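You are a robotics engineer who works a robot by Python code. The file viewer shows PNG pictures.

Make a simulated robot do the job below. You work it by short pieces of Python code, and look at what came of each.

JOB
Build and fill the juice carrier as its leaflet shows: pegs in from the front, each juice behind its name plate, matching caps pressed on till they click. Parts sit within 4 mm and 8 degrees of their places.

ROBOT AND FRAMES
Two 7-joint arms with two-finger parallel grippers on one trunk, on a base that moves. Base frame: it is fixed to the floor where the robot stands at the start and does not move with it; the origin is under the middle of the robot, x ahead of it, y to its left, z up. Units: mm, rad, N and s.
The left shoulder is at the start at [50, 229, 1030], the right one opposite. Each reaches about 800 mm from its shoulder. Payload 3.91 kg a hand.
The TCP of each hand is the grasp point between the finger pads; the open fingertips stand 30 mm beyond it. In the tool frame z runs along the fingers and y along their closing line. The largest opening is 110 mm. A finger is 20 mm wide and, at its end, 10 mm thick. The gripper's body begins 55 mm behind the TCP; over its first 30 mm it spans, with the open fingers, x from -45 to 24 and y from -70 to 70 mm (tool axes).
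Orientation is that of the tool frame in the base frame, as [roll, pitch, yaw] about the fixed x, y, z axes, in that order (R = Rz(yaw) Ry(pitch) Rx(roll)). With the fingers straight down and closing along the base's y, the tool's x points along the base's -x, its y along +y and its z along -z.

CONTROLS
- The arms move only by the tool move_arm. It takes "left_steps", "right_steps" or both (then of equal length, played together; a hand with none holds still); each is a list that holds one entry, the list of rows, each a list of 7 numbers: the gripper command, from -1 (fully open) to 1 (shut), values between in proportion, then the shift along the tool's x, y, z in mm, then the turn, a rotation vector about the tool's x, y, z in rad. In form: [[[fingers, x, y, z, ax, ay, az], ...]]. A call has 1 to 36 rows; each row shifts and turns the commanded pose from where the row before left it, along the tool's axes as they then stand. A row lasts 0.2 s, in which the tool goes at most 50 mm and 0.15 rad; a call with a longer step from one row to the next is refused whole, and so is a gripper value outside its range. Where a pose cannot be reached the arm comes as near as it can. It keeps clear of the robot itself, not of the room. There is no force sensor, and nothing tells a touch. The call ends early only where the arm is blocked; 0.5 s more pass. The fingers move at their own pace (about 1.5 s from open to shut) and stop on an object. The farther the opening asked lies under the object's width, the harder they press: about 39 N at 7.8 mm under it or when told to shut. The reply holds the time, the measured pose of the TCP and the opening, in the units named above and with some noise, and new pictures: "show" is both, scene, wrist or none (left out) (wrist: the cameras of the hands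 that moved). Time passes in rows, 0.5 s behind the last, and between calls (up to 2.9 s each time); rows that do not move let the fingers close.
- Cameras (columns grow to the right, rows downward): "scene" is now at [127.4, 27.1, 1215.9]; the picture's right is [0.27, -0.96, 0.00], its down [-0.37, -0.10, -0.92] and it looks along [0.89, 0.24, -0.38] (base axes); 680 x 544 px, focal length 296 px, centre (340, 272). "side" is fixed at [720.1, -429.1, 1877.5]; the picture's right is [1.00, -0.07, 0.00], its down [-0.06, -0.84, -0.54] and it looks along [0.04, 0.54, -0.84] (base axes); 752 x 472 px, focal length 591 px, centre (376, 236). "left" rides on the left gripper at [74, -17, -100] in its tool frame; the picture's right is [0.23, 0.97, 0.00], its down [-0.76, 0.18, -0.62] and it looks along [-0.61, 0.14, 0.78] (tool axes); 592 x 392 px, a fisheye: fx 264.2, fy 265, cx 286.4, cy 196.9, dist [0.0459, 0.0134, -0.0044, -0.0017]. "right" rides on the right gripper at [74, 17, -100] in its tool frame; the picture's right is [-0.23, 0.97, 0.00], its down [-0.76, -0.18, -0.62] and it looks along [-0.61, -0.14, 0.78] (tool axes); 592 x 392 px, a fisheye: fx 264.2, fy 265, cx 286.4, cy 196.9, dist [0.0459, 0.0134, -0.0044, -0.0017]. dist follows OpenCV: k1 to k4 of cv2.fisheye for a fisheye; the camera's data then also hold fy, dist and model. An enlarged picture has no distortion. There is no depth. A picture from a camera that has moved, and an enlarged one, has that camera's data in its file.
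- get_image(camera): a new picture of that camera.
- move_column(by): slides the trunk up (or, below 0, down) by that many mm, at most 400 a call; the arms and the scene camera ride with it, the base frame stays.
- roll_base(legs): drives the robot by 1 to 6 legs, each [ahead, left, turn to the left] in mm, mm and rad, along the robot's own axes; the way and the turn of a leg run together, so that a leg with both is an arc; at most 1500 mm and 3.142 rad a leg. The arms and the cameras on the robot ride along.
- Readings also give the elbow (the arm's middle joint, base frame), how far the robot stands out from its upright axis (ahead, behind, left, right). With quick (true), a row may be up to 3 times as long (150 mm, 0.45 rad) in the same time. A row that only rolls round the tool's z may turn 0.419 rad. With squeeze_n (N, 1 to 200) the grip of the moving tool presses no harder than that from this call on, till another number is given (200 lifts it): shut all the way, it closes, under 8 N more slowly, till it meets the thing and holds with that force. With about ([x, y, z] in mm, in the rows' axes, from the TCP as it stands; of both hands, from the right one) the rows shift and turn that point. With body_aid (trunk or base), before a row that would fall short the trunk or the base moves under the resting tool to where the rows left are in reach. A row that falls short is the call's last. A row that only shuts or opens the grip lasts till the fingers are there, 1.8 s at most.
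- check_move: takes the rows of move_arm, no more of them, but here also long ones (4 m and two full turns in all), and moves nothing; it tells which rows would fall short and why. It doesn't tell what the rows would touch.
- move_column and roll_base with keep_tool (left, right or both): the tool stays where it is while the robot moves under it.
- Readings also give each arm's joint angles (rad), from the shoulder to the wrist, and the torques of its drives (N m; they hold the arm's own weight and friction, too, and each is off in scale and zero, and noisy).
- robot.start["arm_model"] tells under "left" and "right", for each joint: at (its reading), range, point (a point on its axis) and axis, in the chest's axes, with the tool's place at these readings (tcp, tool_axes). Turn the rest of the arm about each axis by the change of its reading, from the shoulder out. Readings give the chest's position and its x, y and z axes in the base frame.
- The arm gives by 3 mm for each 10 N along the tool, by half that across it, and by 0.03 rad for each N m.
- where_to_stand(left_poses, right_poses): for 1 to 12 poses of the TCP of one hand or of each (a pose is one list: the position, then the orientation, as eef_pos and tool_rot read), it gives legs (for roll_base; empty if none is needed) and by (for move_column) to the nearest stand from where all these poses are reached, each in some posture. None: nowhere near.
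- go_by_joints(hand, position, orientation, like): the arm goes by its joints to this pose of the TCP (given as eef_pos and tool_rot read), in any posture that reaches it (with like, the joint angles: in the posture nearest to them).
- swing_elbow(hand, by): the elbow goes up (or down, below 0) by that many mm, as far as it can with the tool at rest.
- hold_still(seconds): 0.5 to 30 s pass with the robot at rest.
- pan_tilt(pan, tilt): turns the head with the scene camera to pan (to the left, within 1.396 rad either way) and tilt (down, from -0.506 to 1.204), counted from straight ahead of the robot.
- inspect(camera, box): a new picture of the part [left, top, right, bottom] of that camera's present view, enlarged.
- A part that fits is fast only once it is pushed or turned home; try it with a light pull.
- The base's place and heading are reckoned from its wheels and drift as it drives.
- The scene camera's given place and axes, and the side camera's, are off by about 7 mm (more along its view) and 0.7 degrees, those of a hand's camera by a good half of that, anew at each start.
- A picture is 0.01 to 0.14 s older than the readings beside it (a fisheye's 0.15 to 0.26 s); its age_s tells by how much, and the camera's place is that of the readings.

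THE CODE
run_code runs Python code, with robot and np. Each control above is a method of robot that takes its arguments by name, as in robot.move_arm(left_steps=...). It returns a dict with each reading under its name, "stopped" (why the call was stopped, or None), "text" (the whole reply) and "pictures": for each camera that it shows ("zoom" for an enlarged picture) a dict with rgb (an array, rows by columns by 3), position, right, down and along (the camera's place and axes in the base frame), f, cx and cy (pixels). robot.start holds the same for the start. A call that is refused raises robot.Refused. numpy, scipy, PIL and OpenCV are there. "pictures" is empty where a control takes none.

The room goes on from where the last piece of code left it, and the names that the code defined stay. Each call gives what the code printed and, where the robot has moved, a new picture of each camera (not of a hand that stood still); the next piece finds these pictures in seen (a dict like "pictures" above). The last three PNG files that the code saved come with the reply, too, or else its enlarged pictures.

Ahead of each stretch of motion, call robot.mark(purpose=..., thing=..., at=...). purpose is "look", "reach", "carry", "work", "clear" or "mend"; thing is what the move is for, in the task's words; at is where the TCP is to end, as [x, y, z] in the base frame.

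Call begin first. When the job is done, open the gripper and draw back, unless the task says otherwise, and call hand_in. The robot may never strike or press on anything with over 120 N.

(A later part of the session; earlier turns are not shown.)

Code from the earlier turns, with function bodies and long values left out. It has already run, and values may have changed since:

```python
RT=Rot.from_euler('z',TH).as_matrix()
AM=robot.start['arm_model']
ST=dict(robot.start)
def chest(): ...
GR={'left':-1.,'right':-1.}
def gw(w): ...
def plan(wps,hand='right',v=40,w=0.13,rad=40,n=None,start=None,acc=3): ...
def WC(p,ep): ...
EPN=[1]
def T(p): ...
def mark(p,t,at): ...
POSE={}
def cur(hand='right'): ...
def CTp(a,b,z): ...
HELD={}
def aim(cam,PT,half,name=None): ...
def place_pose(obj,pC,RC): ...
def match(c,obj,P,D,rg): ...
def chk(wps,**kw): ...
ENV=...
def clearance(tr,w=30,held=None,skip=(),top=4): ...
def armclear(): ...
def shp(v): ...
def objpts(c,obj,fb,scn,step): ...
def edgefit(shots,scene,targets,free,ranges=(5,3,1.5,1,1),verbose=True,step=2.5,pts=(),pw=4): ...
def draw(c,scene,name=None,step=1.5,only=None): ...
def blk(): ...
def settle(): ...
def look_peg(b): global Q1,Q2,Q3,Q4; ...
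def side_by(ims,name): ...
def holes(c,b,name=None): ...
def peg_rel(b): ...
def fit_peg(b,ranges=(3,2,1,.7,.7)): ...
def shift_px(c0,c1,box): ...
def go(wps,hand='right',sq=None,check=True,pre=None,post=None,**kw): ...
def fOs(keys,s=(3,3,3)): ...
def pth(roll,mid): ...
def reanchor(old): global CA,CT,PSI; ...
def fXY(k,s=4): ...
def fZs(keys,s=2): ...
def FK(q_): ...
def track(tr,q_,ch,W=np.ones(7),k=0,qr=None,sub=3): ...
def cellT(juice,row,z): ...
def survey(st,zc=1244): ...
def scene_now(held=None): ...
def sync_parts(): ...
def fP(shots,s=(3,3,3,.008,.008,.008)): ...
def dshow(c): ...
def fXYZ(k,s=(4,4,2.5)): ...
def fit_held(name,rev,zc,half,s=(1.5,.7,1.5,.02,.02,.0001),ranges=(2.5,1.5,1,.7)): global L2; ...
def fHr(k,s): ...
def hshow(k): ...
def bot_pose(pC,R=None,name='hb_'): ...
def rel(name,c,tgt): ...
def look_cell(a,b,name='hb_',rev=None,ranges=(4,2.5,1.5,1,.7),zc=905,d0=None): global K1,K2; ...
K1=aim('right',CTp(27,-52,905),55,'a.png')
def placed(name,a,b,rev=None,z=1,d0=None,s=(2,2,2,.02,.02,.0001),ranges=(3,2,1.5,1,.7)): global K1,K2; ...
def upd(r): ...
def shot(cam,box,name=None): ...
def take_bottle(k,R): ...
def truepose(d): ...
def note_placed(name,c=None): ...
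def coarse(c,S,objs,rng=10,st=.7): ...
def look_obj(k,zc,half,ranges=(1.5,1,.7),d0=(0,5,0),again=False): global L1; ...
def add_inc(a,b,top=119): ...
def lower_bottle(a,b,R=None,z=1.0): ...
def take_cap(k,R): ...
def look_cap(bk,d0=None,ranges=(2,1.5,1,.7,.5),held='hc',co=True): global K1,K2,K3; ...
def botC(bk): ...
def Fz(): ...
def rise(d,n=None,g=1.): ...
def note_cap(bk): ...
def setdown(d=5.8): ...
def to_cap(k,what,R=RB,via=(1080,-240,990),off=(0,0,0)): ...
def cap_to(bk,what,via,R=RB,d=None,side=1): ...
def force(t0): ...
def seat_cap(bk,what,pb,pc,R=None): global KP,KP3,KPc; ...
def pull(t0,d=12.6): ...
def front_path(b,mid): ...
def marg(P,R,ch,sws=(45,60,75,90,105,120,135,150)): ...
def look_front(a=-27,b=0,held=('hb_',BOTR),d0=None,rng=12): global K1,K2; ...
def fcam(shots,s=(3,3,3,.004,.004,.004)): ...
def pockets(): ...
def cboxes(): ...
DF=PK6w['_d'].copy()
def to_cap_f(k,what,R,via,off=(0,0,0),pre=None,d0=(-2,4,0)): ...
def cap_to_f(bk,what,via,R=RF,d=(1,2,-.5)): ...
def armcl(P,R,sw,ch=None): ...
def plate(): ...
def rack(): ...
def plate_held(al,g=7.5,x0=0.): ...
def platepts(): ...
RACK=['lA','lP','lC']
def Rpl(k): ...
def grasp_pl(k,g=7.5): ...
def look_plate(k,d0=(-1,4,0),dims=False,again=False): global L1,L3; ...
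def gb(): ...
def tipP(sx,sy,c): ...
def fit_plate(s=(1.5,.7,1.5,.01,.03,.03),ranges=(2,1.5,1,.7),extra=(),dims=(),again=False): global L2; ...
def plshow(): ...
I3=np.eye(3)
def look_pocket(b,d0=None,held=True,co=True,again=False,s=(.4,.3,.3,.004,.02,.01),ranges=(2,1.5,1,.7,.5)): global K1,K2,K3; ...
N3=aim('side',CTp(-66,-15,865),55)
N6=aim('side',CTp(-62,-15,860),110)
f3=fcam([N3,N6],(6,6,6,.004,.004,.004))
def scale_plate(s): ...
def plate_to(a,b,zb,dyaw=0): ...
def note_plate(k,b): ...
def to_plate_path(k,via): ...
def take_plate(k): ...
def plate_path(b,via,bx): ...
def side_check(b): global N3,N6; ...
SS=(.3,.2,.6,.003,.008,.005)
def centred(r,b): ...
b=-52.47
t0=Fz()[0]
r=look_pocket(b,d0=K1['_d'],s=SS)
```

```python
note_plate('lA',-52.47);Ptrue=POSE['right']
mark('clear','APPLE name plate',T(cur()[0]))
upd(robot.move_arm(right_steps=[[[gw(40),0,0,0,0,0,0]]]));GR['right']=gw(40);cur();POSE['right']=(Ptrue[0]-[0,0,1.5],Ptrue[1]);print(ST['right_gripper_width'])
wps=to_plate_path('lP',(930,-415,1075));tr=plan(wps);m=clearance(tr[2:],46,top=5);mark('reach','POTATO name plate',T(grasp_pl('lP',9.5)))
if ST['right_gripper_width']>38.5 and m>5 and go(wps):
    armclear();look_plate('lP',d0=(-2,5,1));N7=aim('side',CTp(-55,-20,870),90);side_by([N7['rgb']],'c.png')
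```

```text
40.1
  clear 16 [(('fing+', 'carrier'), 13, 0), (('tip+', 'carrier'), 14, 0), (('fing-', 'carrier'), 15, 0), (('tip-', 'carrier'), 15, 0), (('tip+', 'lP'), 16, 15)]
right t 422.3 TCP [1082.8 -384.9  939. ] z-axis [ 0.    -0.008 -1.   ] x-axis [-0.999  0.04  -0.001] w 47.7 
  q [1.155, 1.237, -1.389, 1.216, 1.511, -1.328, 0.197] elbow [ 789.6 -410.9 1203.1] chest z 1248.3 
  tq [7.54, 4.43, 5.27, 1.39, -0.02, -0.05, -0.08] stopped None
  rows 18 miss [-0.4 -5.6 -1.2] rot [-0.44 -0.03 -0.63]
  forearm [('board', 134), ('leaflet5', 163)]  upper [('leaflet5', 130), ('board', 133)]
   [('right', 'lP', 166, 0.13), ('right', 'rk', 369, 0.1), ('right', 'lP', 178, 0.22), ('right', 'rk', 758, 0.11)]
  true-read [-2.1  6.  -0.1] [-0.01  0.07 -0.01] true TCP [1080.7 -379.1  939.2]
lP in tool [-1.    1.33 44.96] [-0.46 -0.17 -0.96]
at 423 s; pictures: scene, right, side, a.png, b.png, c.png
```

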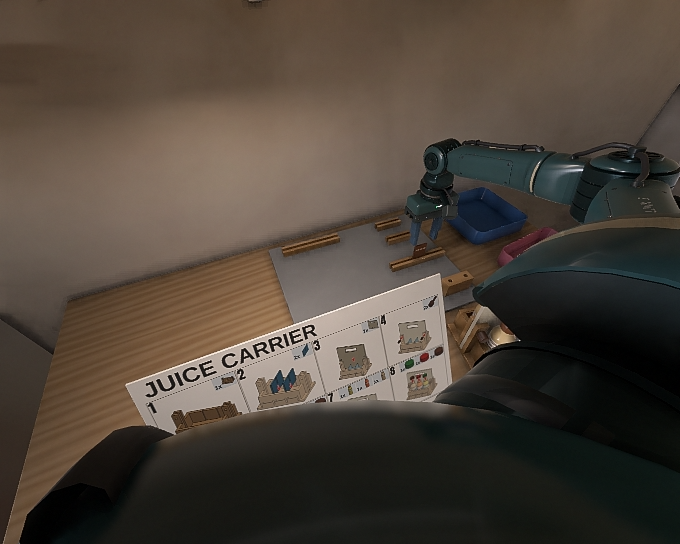

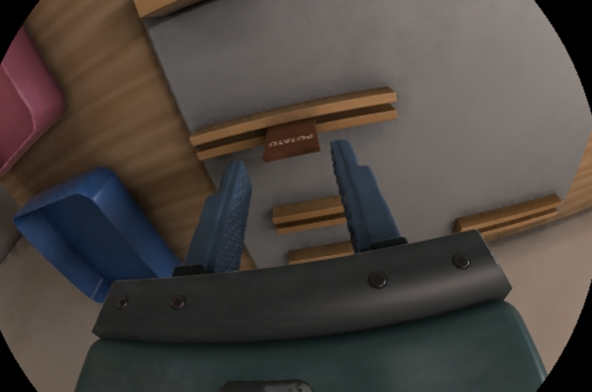

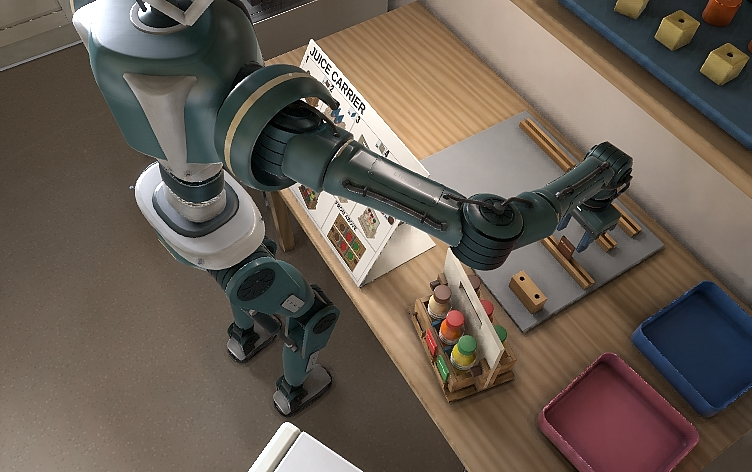

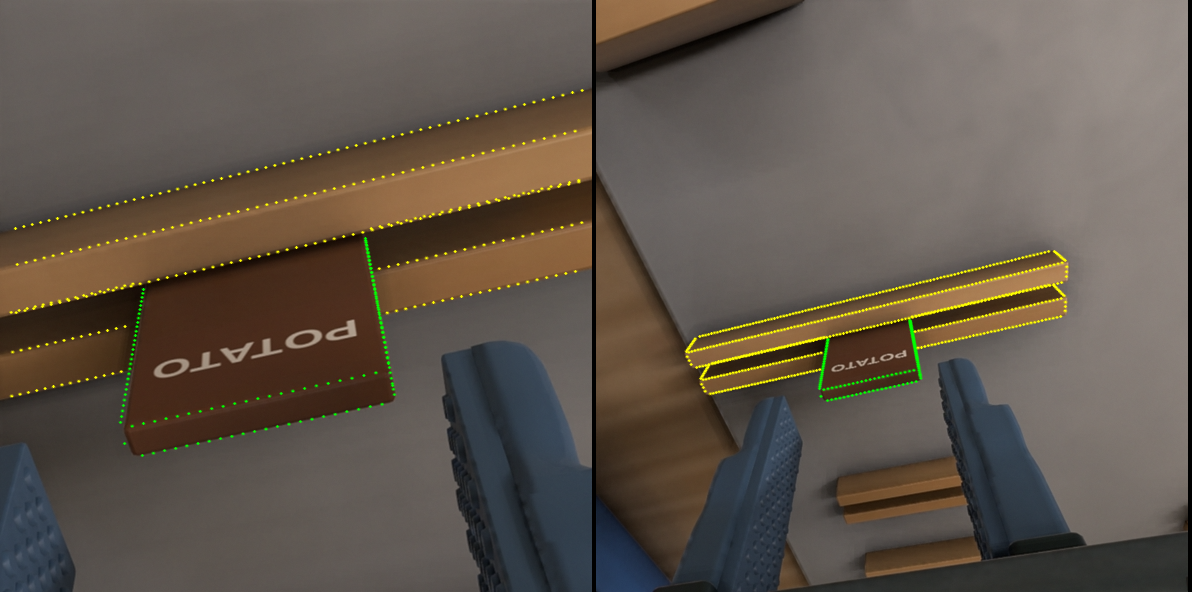

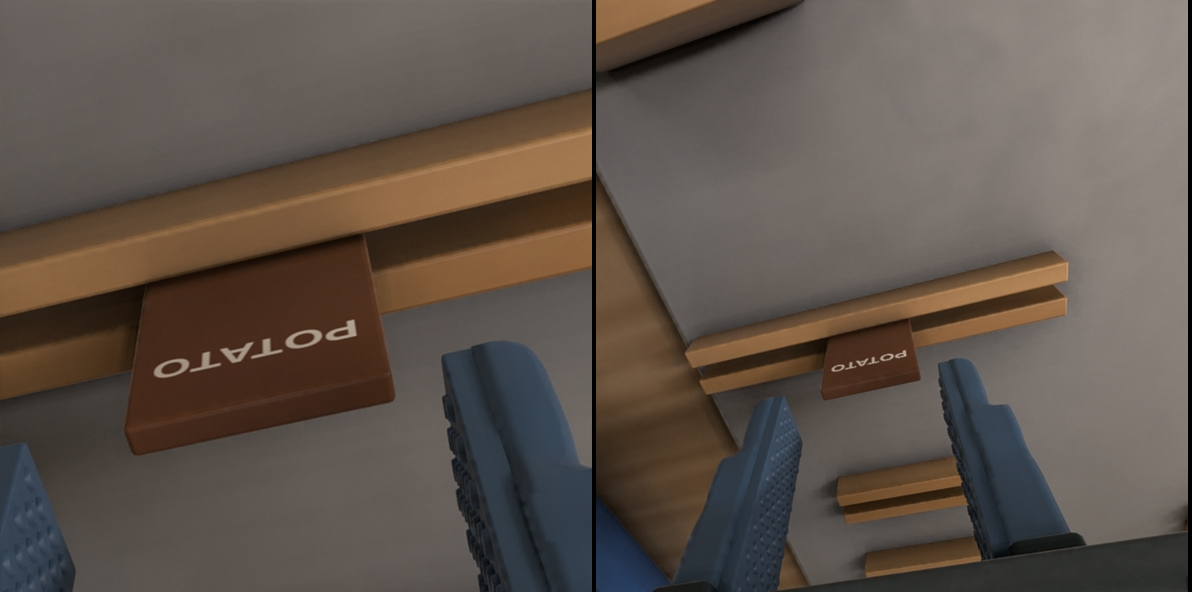

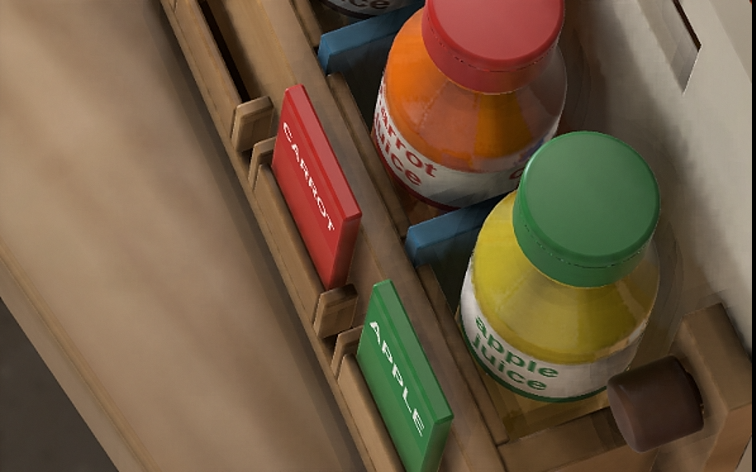

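```python
k='lP';R=Rpl(k);Pg=grasp_pl(k,9.3)-RT@[.7,0,0]
go([(Pg+[0,0,13],R,None,4,12),(Pg,R,gw(44),0,8)],post=1,sq=36)
RACK.remove(k);ENV.pop(k)
def refit_plate(extra=()):
    res=[];first=True
    for z0 in (19,21,23,25,27):
        HELD['hl']=plate_held(0,30-z0,.4)
        if first: settle();P_,R_=cur();L=aim('right',T(P_+R_@[0,0,46]),38);first=False
        S={'hl':plate}
        if extra: S['rk']=rack;fP([L])[1](L1['_d'].copy())
        edgefit([L],S,['hl'],[fHr('hl',(1.5,.3,1.5,.006,.008,.02))],ranges=(1,.7,.5),step=2,verbose=False)
        scn={n:shp(v) for n,v in S.items()};fn,P,D=objpts(L,'hl',plate,scn,.8);g_,tg,n_,k_,wt=match(L,'hl',P,D,.35);res.append(((g_*wt).sum()/len(g_),HELD['hl'].copy()))
    print([(round(a,2),np.round(h[:3],1).tolist()) for a,h in res]);HELD['hl']=max(res,key=lambda x:x[0])[1];plshow();side_by([draw(L,S),L['rgb']],'a.png');return L
LA=refit_plate(extra=True)
```

```text
right t 424.8 TCP [1083.6 -378.9  915.9] z-axis [ 0.005  0.002 -1.   ] x-axis [-1.     0.028 -0.004] w 34.9 
  q [1.169, 1.215, -1.475, 1.189, 1.548, -1.255, 0.18] elbow [ 798.  -406.5 1198.6] chest z 1246.0 
  tq [7.78, 4.41, 5.09, 1.27, 0.01, -0.15, -0.11] stopped None
  rows 6 miss [ 2.5 -0.8  1. ] rot [ 0.1  -0.26  0.11]
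[(np.float64(0.68), [-0.0, 0.2, 20.1]), (np.float64(0.83), [-0.2, 0.2, 22.0]), (np.float64(0.84), [-0.7, 0.1, 22.8]), (np.float64(0.64), [0.3, 0.2, 26.9]), (np.float64(0.67), [-0.3, 0.2, 27.8])]
  plate top in tool [-0.69  0.12 22.79] turn (tool x,y,z) deg [-0.08  0.01 -0.19] bottom [-0.68  0.2  84.49]
at 425 s; pictures: scene, right, side, a.png
```

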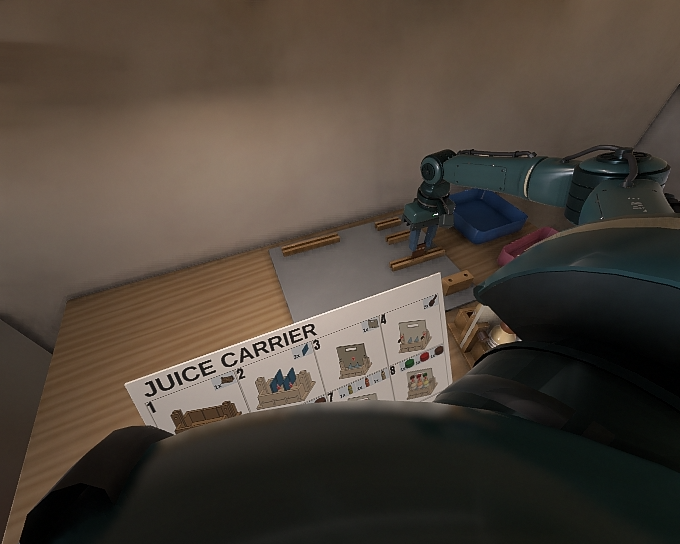

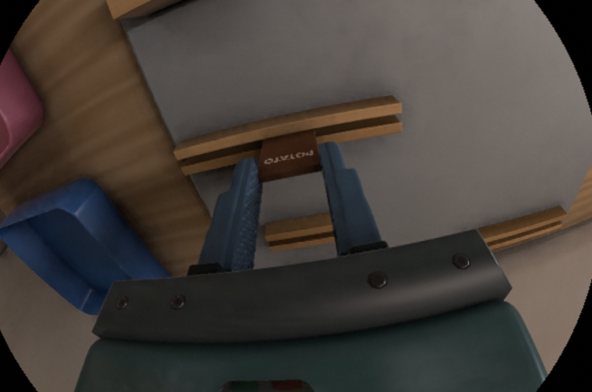

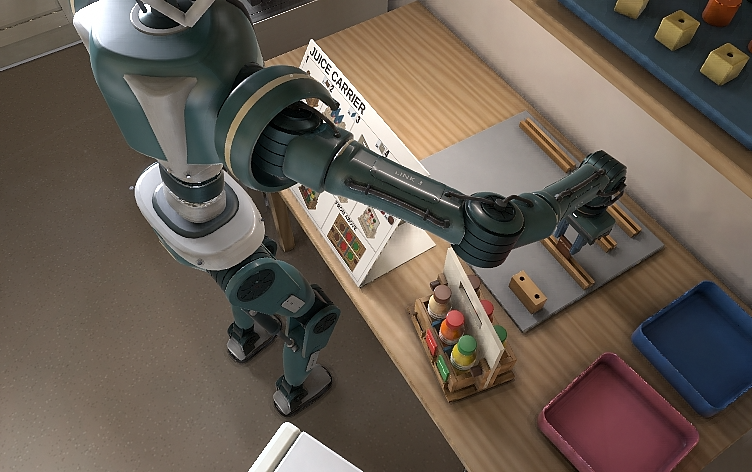

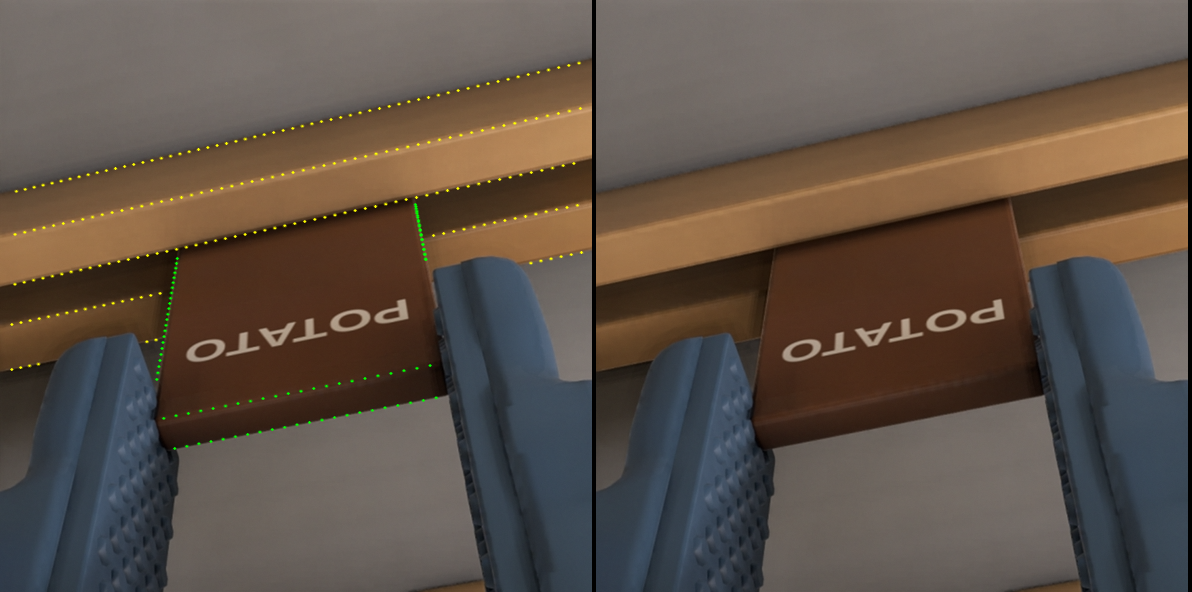

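```python
mark('carry','POTATO name plate',T(place_pose('hl',[-65.2,52.5,62],I3)[0]))
P,R0=cur();t0=Fz()[0];go([(P+[0,0,26],R0,None,0,4.5)]);print('F',force(t0));LB=refit_plate()
side_by([LA['rgb'],shot('right',LA['box'])['rgb']],'b.png')
cur();truepose((1.2,.8,0));wps=plate_path(52.5,(1010,-385,1085),15);wps[0]=(cur()[0]+[0,0,30],cur()[1],None,15,25);tr=plan(wps)
m=clearance(tr[1:],35,platepts(),top=6);print(chk(wps));print([np.round(WC(p,EPN[0])).tolist() for p,_,_ in tr])
Ssh=chest()[0]+chest()[1]@AM['right']['point'][1];print([round(np.linalg.norm(p-190*R_[:,2]-Ssh)) for p,R_,_ in tr])
```

```text
right t 427.2 TCP [1084.4 -381.   940.1] z-axis [ 0.005  0.001 -1.   ] x-axis [-1.     0.027 -0.005] w 34.8 
  q [1.208, 1.241, -1.452, 1.223, 1.539, -1.316, 0.188] elbow [ 794.2 -408.  1207. ] chest z 1246.0 
  tq [8.1, 4.25, 5.5, 1.14, 0.02, -0.2, -0.14] stopped None
  rows 8 miss [ 0.8 -2.1 -1.8] rot [-0.05 -0.01  0.01]
F -0.9
[(np.float64(0.63), [-0.4, 0.1, 20.7]), (np.float64(0.84), [-0.5, 0.1, 22.4]), (np.float64(0.93), [-0.9, 0.1, 23.1]), (np.float64(0.64), [-0.2, 0.1, 27.5]), (np.float64(0.73), [-0.7, 0.1, 28.3])]
  plate top in tool [-0.9   0.09 23.13] turn (tool x,y,z) deg [ 0.07  0.46 -0.4 ] bottom [-0.41  0.01 84.83]
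  clear 19 [(('held', 'carrier'), 6, 18), (('tip+', 'carrier'), 12, 18), (('tip-', 'carrier'), 12, 18), (('fing+', 'carrier'), 15, 18), (('fing-', 'carrier'), 16, 18), (('box', 'carrier'), 22, 18)]
every row is in reach
[[269.0, 93.0, 118.0], [268.0, 93.0, 134.0], [253.0, 89.0, 164.0], [233.0, 83.0, 196.0], [210.0, 77.0, 225.0], [182.0, 68.0, 248.0], [149.0, 58.0, 264.0], [114.0, 47.0, 273.0], [78.0, 36.0, 280.0], [42.0, 26.0, 287.0], [8.0, 21.0, 289.0], [-26.0, 18.0, 288.0], [-59.0, 18.0, 280.0], [-73.0, 22.0, 255.0], [-74.0, 28.0, 227.0], [-73.0, 34.0, 199.0], [-72.0, 40.0, 172.0], [-71.0, 46.0, 144.0], [-71.0, 50.0, 125.0], [-71.0, 52.0, 116.0]]
[521, 517, 499, 479, 458, 434, 409, 383, 359, 337, 314, 291, 269, 254, 247, 244, 244, 248, 252, 255]
at 428 s; pictures: scene, right, side, a.png, b.png
```

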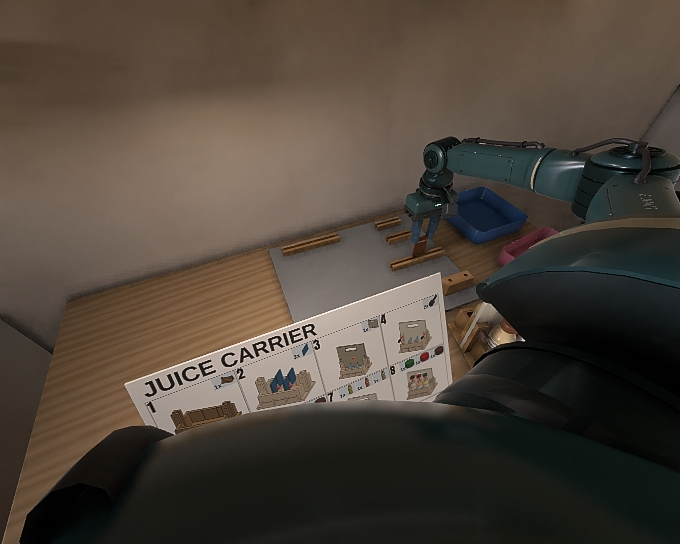

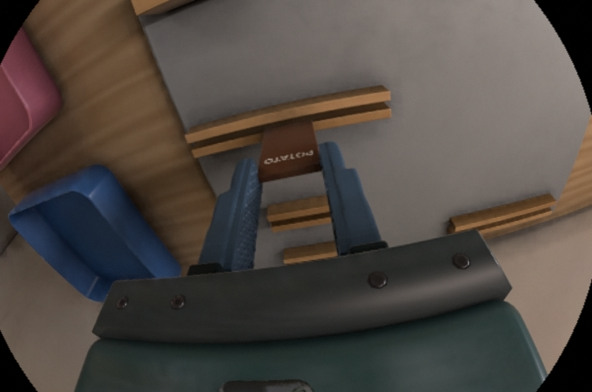

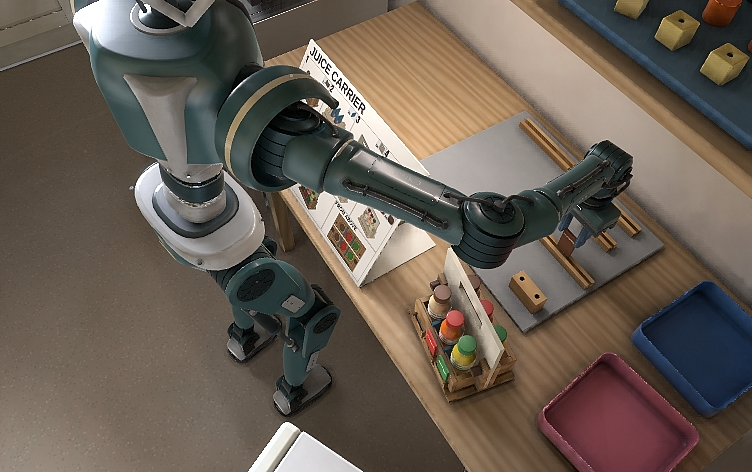

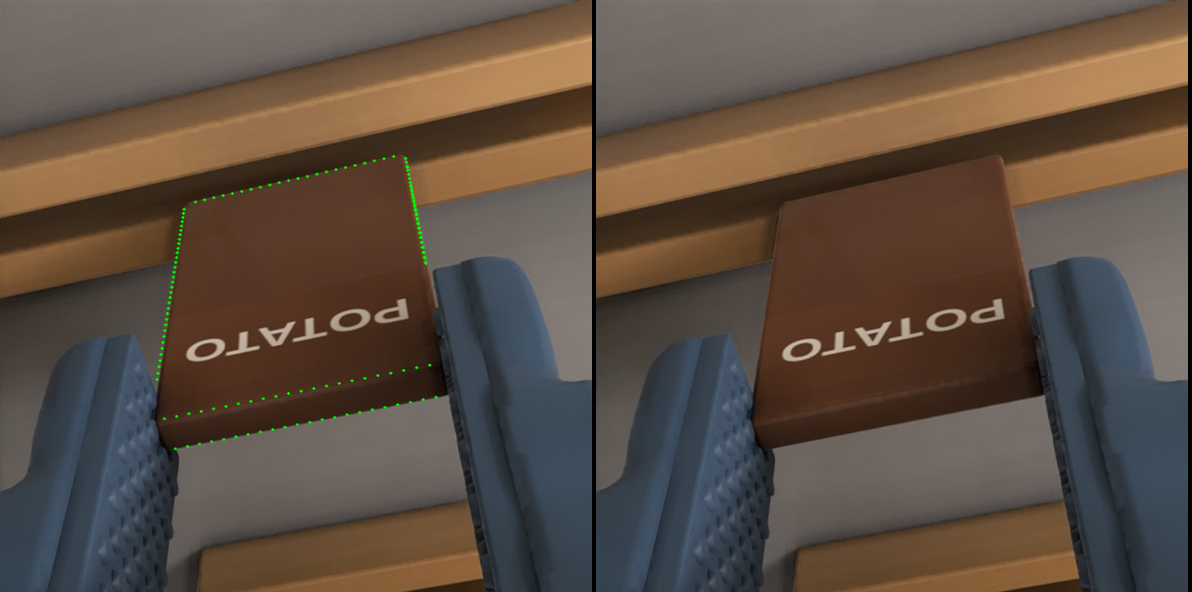

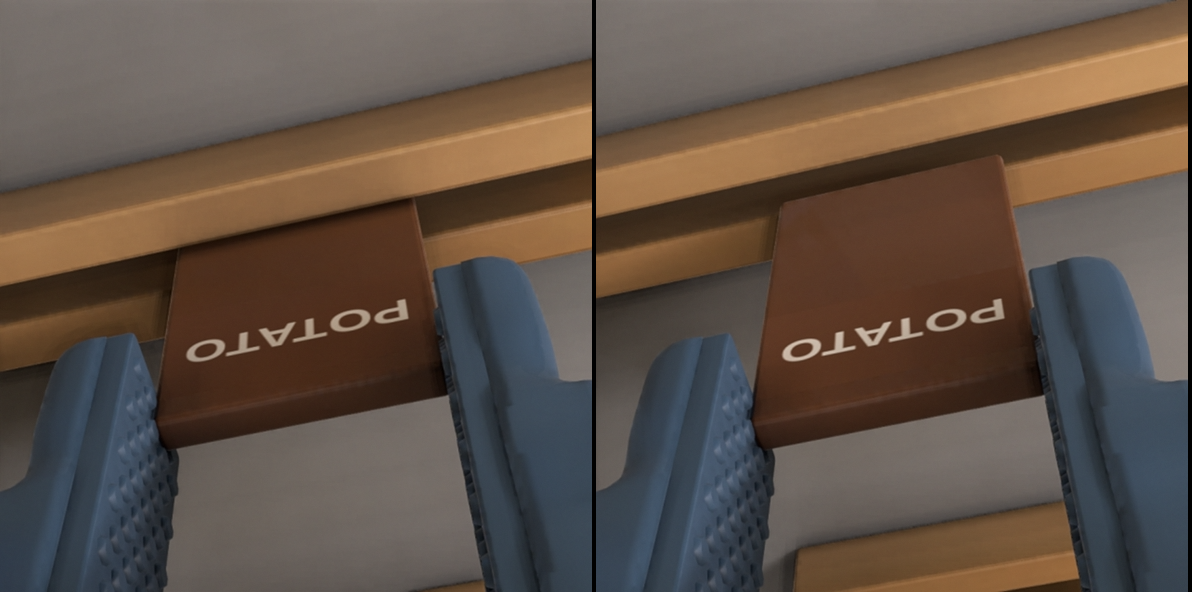

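```python
b=52.47
if m>4 and go(wps): armclear();r=look_pocket(b,d0=DF,s=(.3,.2,.5,.004,.01,.01));side_check(b)
```

```text
right t 432.2 TCP [ 742.5 -350.8  947.5] z-axis [ 0.012 -0.002 -1.   ] x-axis [-0.976  0.219 -0.012] w 34.8 
  q [1.536, 2.365, -2.046, 2.409, 1.199, -1.216, 0.504] elbow [ 467.9 -411.5 1247.7] chest z 1248.6 
  tq [-5.29, 0.47, 4.29, 3.09, 0.12, -0.1, -0.18] stopped None
  rows 20 miss [-2.9 -2.1  1.1] rot [-0.07 -0.21 -0.07]
  forearm [('board', 97), ('leaflet5', 121)]  upper [('leaflet5', 193), ('leaflet4', 208)]
  true-read [ 0.8  0.9 -2.2] [0.05 0.01 0.42] true TCP [ 742.9 -349.9  945.6]
  plate top in tool [-0.85  0.17 23.05] turn (tool x,y,z) deg [ 0.01  0.48 -0.33] bottom [-0.33  0.15 84.75]
  plate top [-71.62  50.86  92.37] bottom [-71.49  50.96  30.67] turn (a,b,z) deg [ 0.09 -0.12  0.29]
   [('side', 'C', 198, 0.09), ('side', 'C', 334, 0.17)]
at 433 s; pictures: scene, right, side, a.png, b.png, c.png
```

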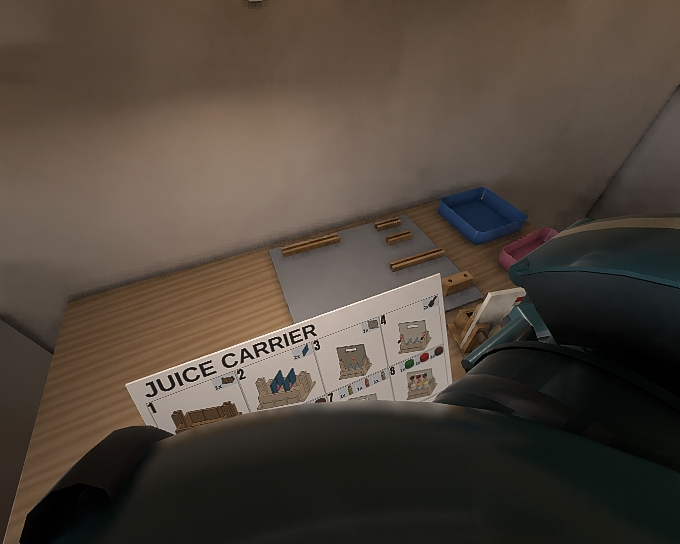

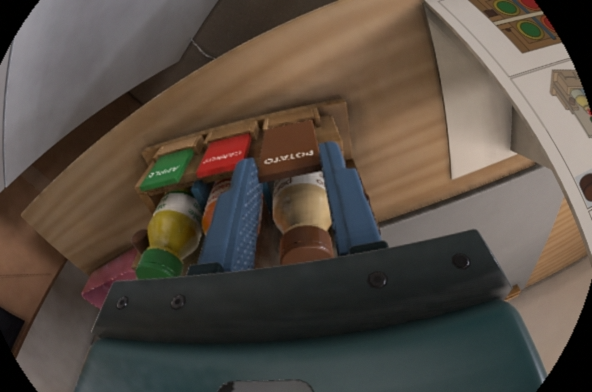

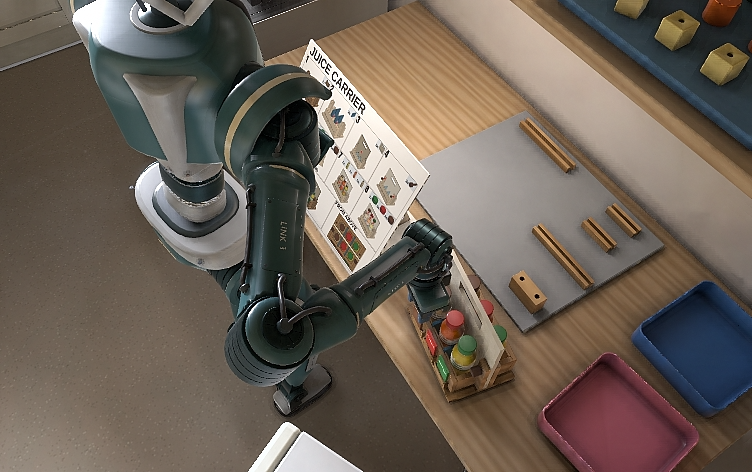

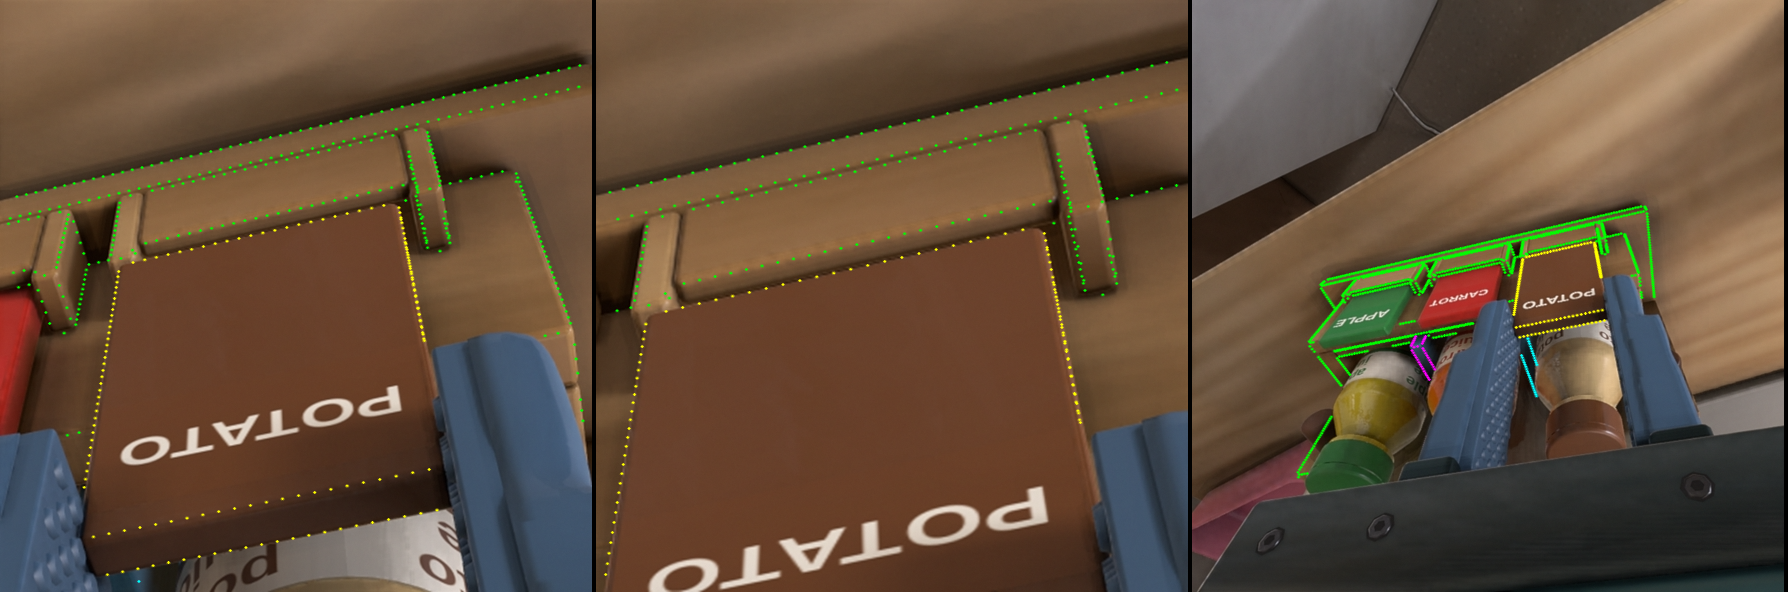

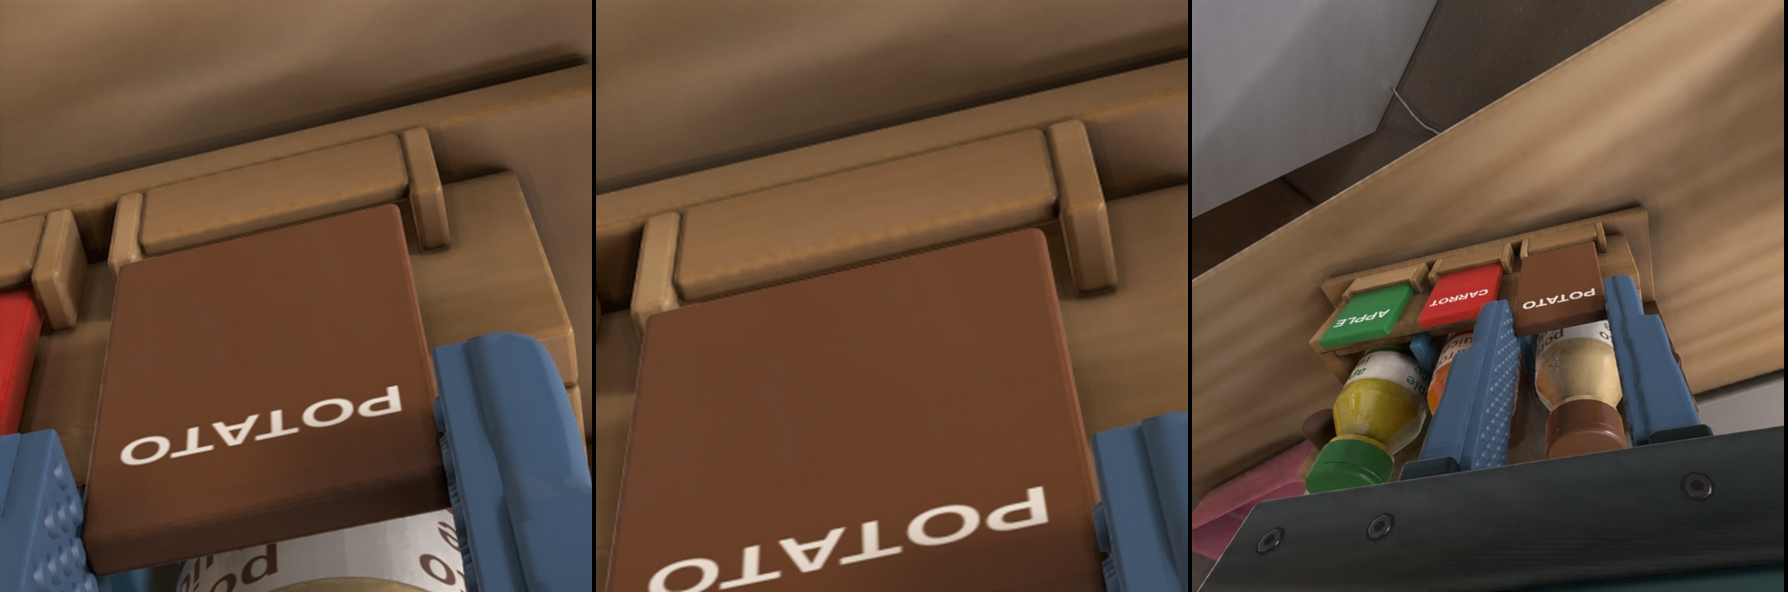

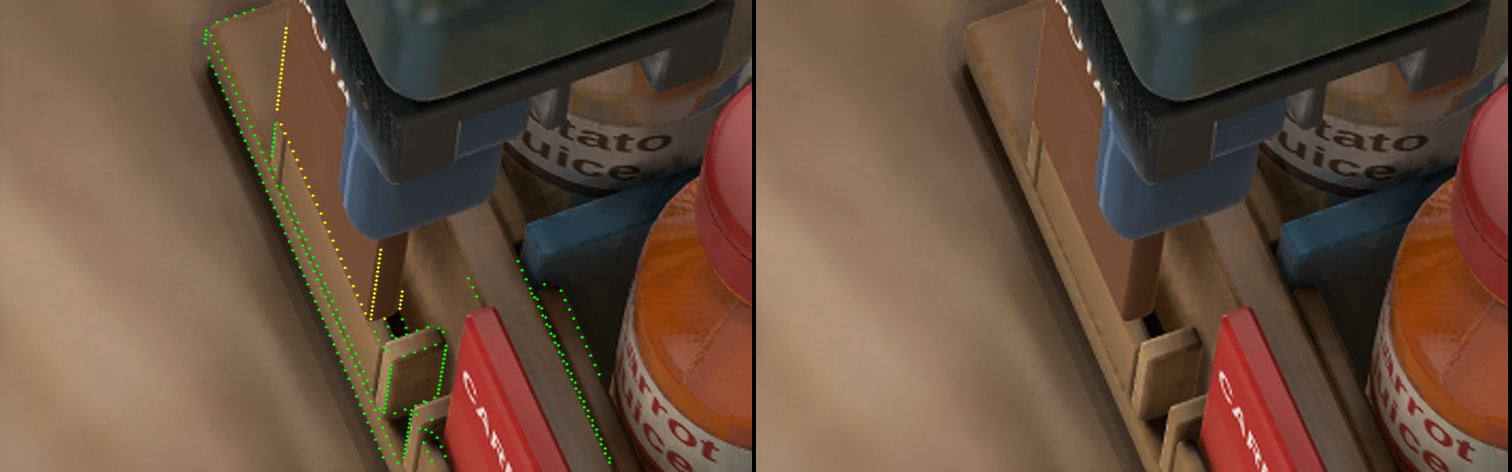

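```python
SS=(.2,.2,.3,.003,.005,.005)
go([(*plate_to(-66,b-.2,26),None,2,4),(*plate_to(-65.1,b-.2,23.5),None,0,2.2)]);r=look_pocket(b,d0=K1['_d'],s=SS)
if not centred(r,b) and r[1][2]>21.8:
    go([(*plate_to(-64.9,b,r[1][2]-.8),None,0,1.6)]);r=look_pocket(b,d0=K1['_d'],s=SS)
if centred(r,b):
    t0=Fz()[0];go([(*plate_to(-65.2,b,10),None,0,3)]);print('F',force(t0));r=look_pocket(b,d0=K1['_d'],s=SS)
```

```text
right t 433.9 TCP [ 749.4 -351.1  940.3] z-axis [ 0.009 -0.003 -1.   ] x-axis [-0.976  0.218 -0.009] w 34.8 
  q [1.546, 2.328, -2.068, 2.389, 1.187, -1.206, 0.529] elbow [ 476.2 -416.1 1243.2] chest z 1248.6 
  tq [-4.63, 0.45, 4.05, 3.5, 0.05, -0.05, -0.15] stopped None
  rows 6 miss [-0.  -1.1  1.9] rot [-0.12  0.1  -0.38]
  true-read [ 0.5  1.8 -1.1] [0.04 0.03 0.36] true TCP [ 749.8 -349.3  939.2]
  plate top in tool [-0.8   0.21 23.03] turn (tool x,y,z) deg [-0.03  0.55 -0.31] bottom [-0.2   0.24 84.73]
  plate top [-65.11  52.99  85.97] bottom [-65.16  53.02  24.27] turn (a,b,z) deg [0.03 0.05 0.26]
right t 436.2 TCP [ 749.6 -349.3  925.9] z-axis [ 0.01  -0.003 -1.   ] x-axis [-0.976  0.218 -0.01 ] w 34.8 
  q [1.55, 2.302, -2.131, 2.363, 1.143, -1.161, 0.55] elbow [ 482.3 -421.6 1239.3] chest z 1248.6 
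  tq [-4.42, -0.61, 4.39, 3.1, 0.18, -0.1, -0.13] stopped None
  rows 7 miss [-0.   0.5  0.9] rot [-0.07 -0.05 -0.35]
F -2.5
  true-read [ 0.3  0.2 -2.1] [0.02 0.07 0.3 ] true TCP [ 750.3 -349.4  923.9]
  plate top in tool [-0.8   0.22 22.97] turn (tool x,y,z) deg [-0.02  0.6  -0.3 ] bottom [-0.15  0.24 84.67]
  plate top [-64.62  52.98  70.75] bottom [-64.76  53.     9.04] turn (a,b,z) deg [0.01 0.14 0.2 ]
at 437 s; pictures: scene, right, side, a.png, b.png
```

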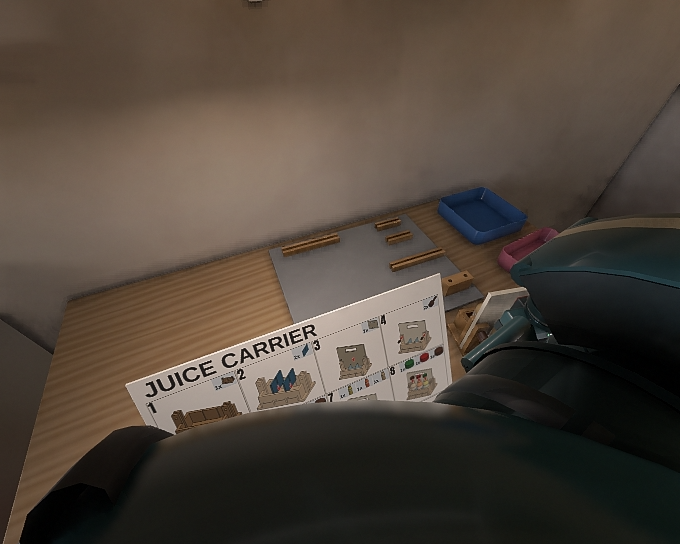

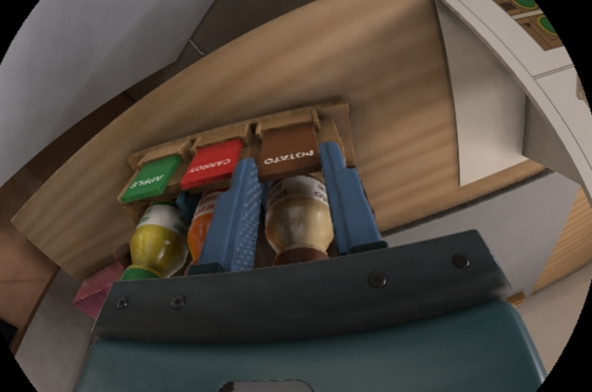

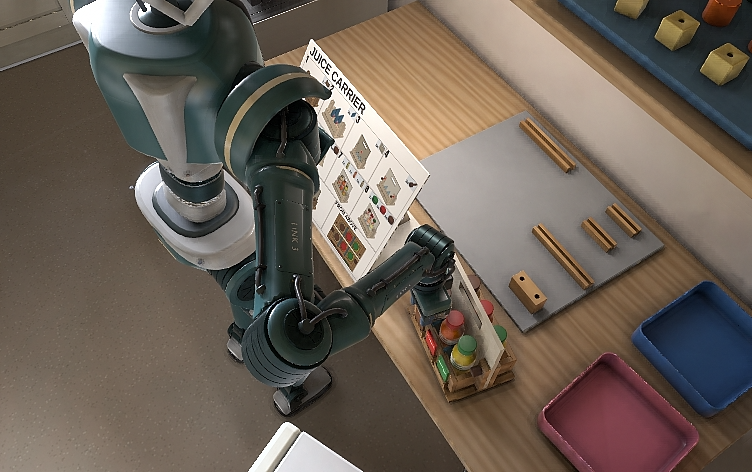

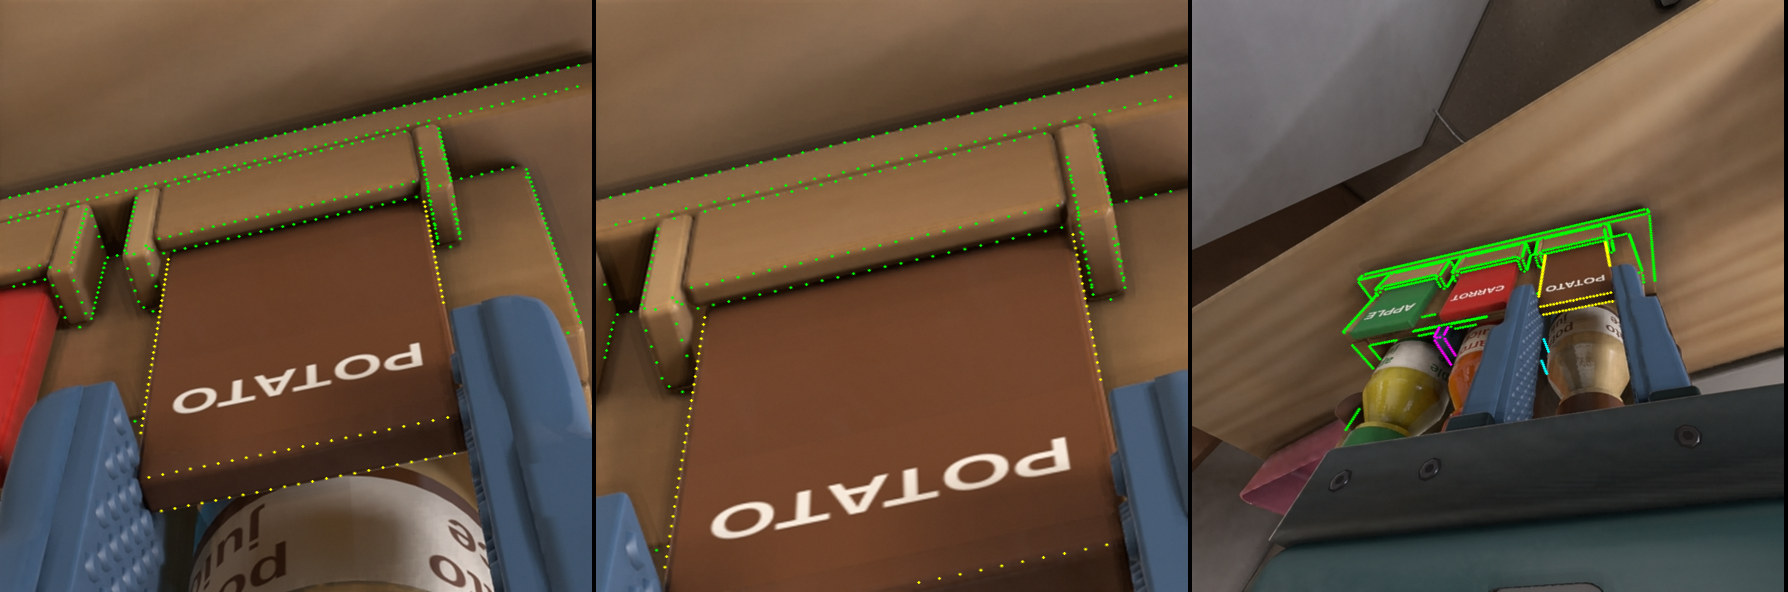

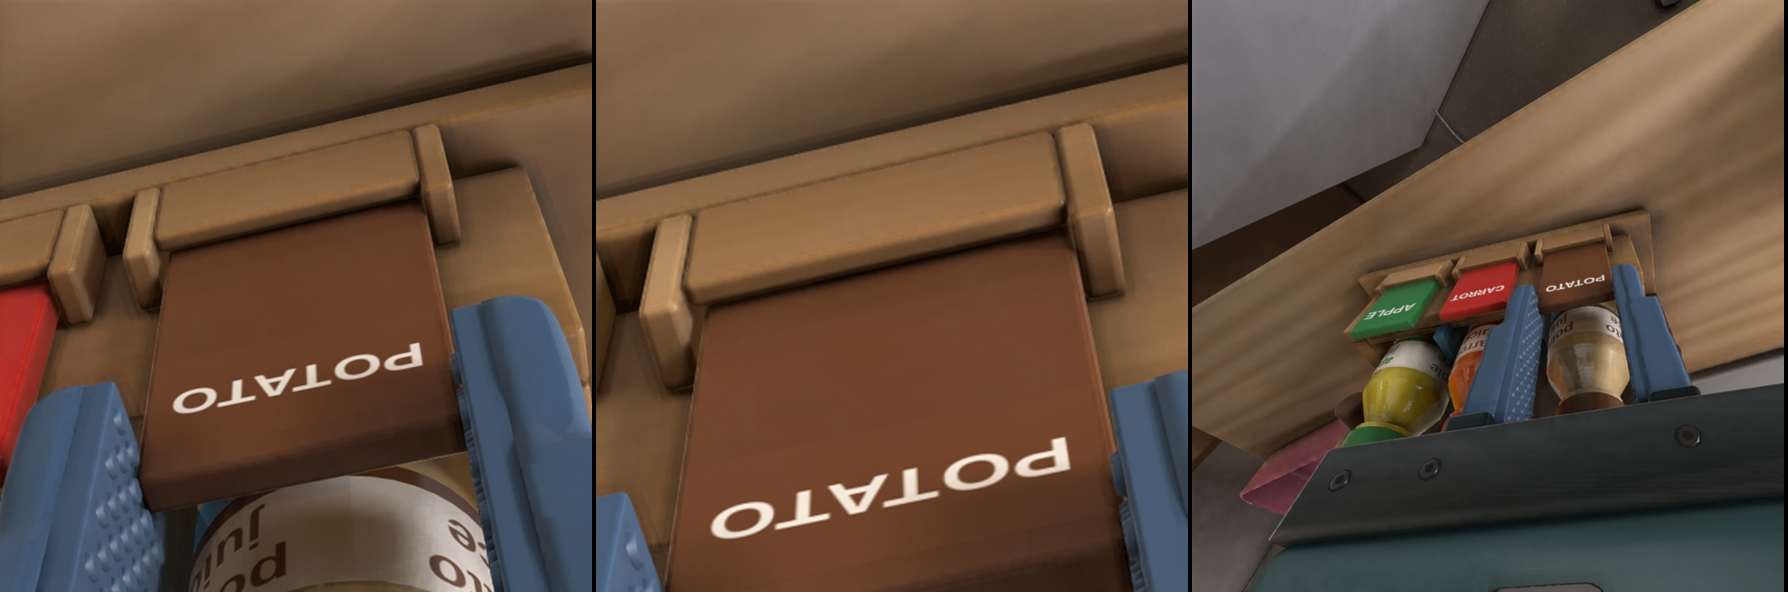

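```python
t0=Fz()[0];mark('work','POTATO name plate',T(plate_to(-65.2,b,0)[0]))
go([(*plate_to(-65.2,b+.2,-1.5),None,0,3)]);print('F',force(t0));r=look_pocket(b,d0=K1['_d'],s=SS)
```

```text
right t 438.2 TCP [ 749.1 -350.3  915.1] z-axis [ 0.008 -0.004 -1.   ] x-axis [-0.976  0.216 -0.009] w 34.8 
  q [1.567, 2.29, -2.175, 2.346, 1.117, -1.143, 0.557] elbow [ 488.  -423.1 1234.5] chest z 1247.0 
  tq [-4.39, -0.87, 3.38, 3.41, 0.12, 0.15, -0.1] stopped None
  rows 6 miss [-0.6 -0.7  1.7] rot [-0.11 -0.01 -0.23]
F 2.3
  true-read [ 1.   1.1 -1.7] [-0.    0.1   0.23] true TCP [ 750.1 -349.2  913.4]
  plate top in tool [-0.79  0.25 22.94] turn (tool x,y,z) deg [-0.04  0.64 -0.31] bottom [-0.1   0.3  84.64]
  plate top [-64.84  53.08  60.29] bottom [-65.09  52.98  -1.41] turn (a,b,z) deg [-0.09  0.23  0.22]
at 439 s; pictures: scene, right, side, a.png, b.png
```

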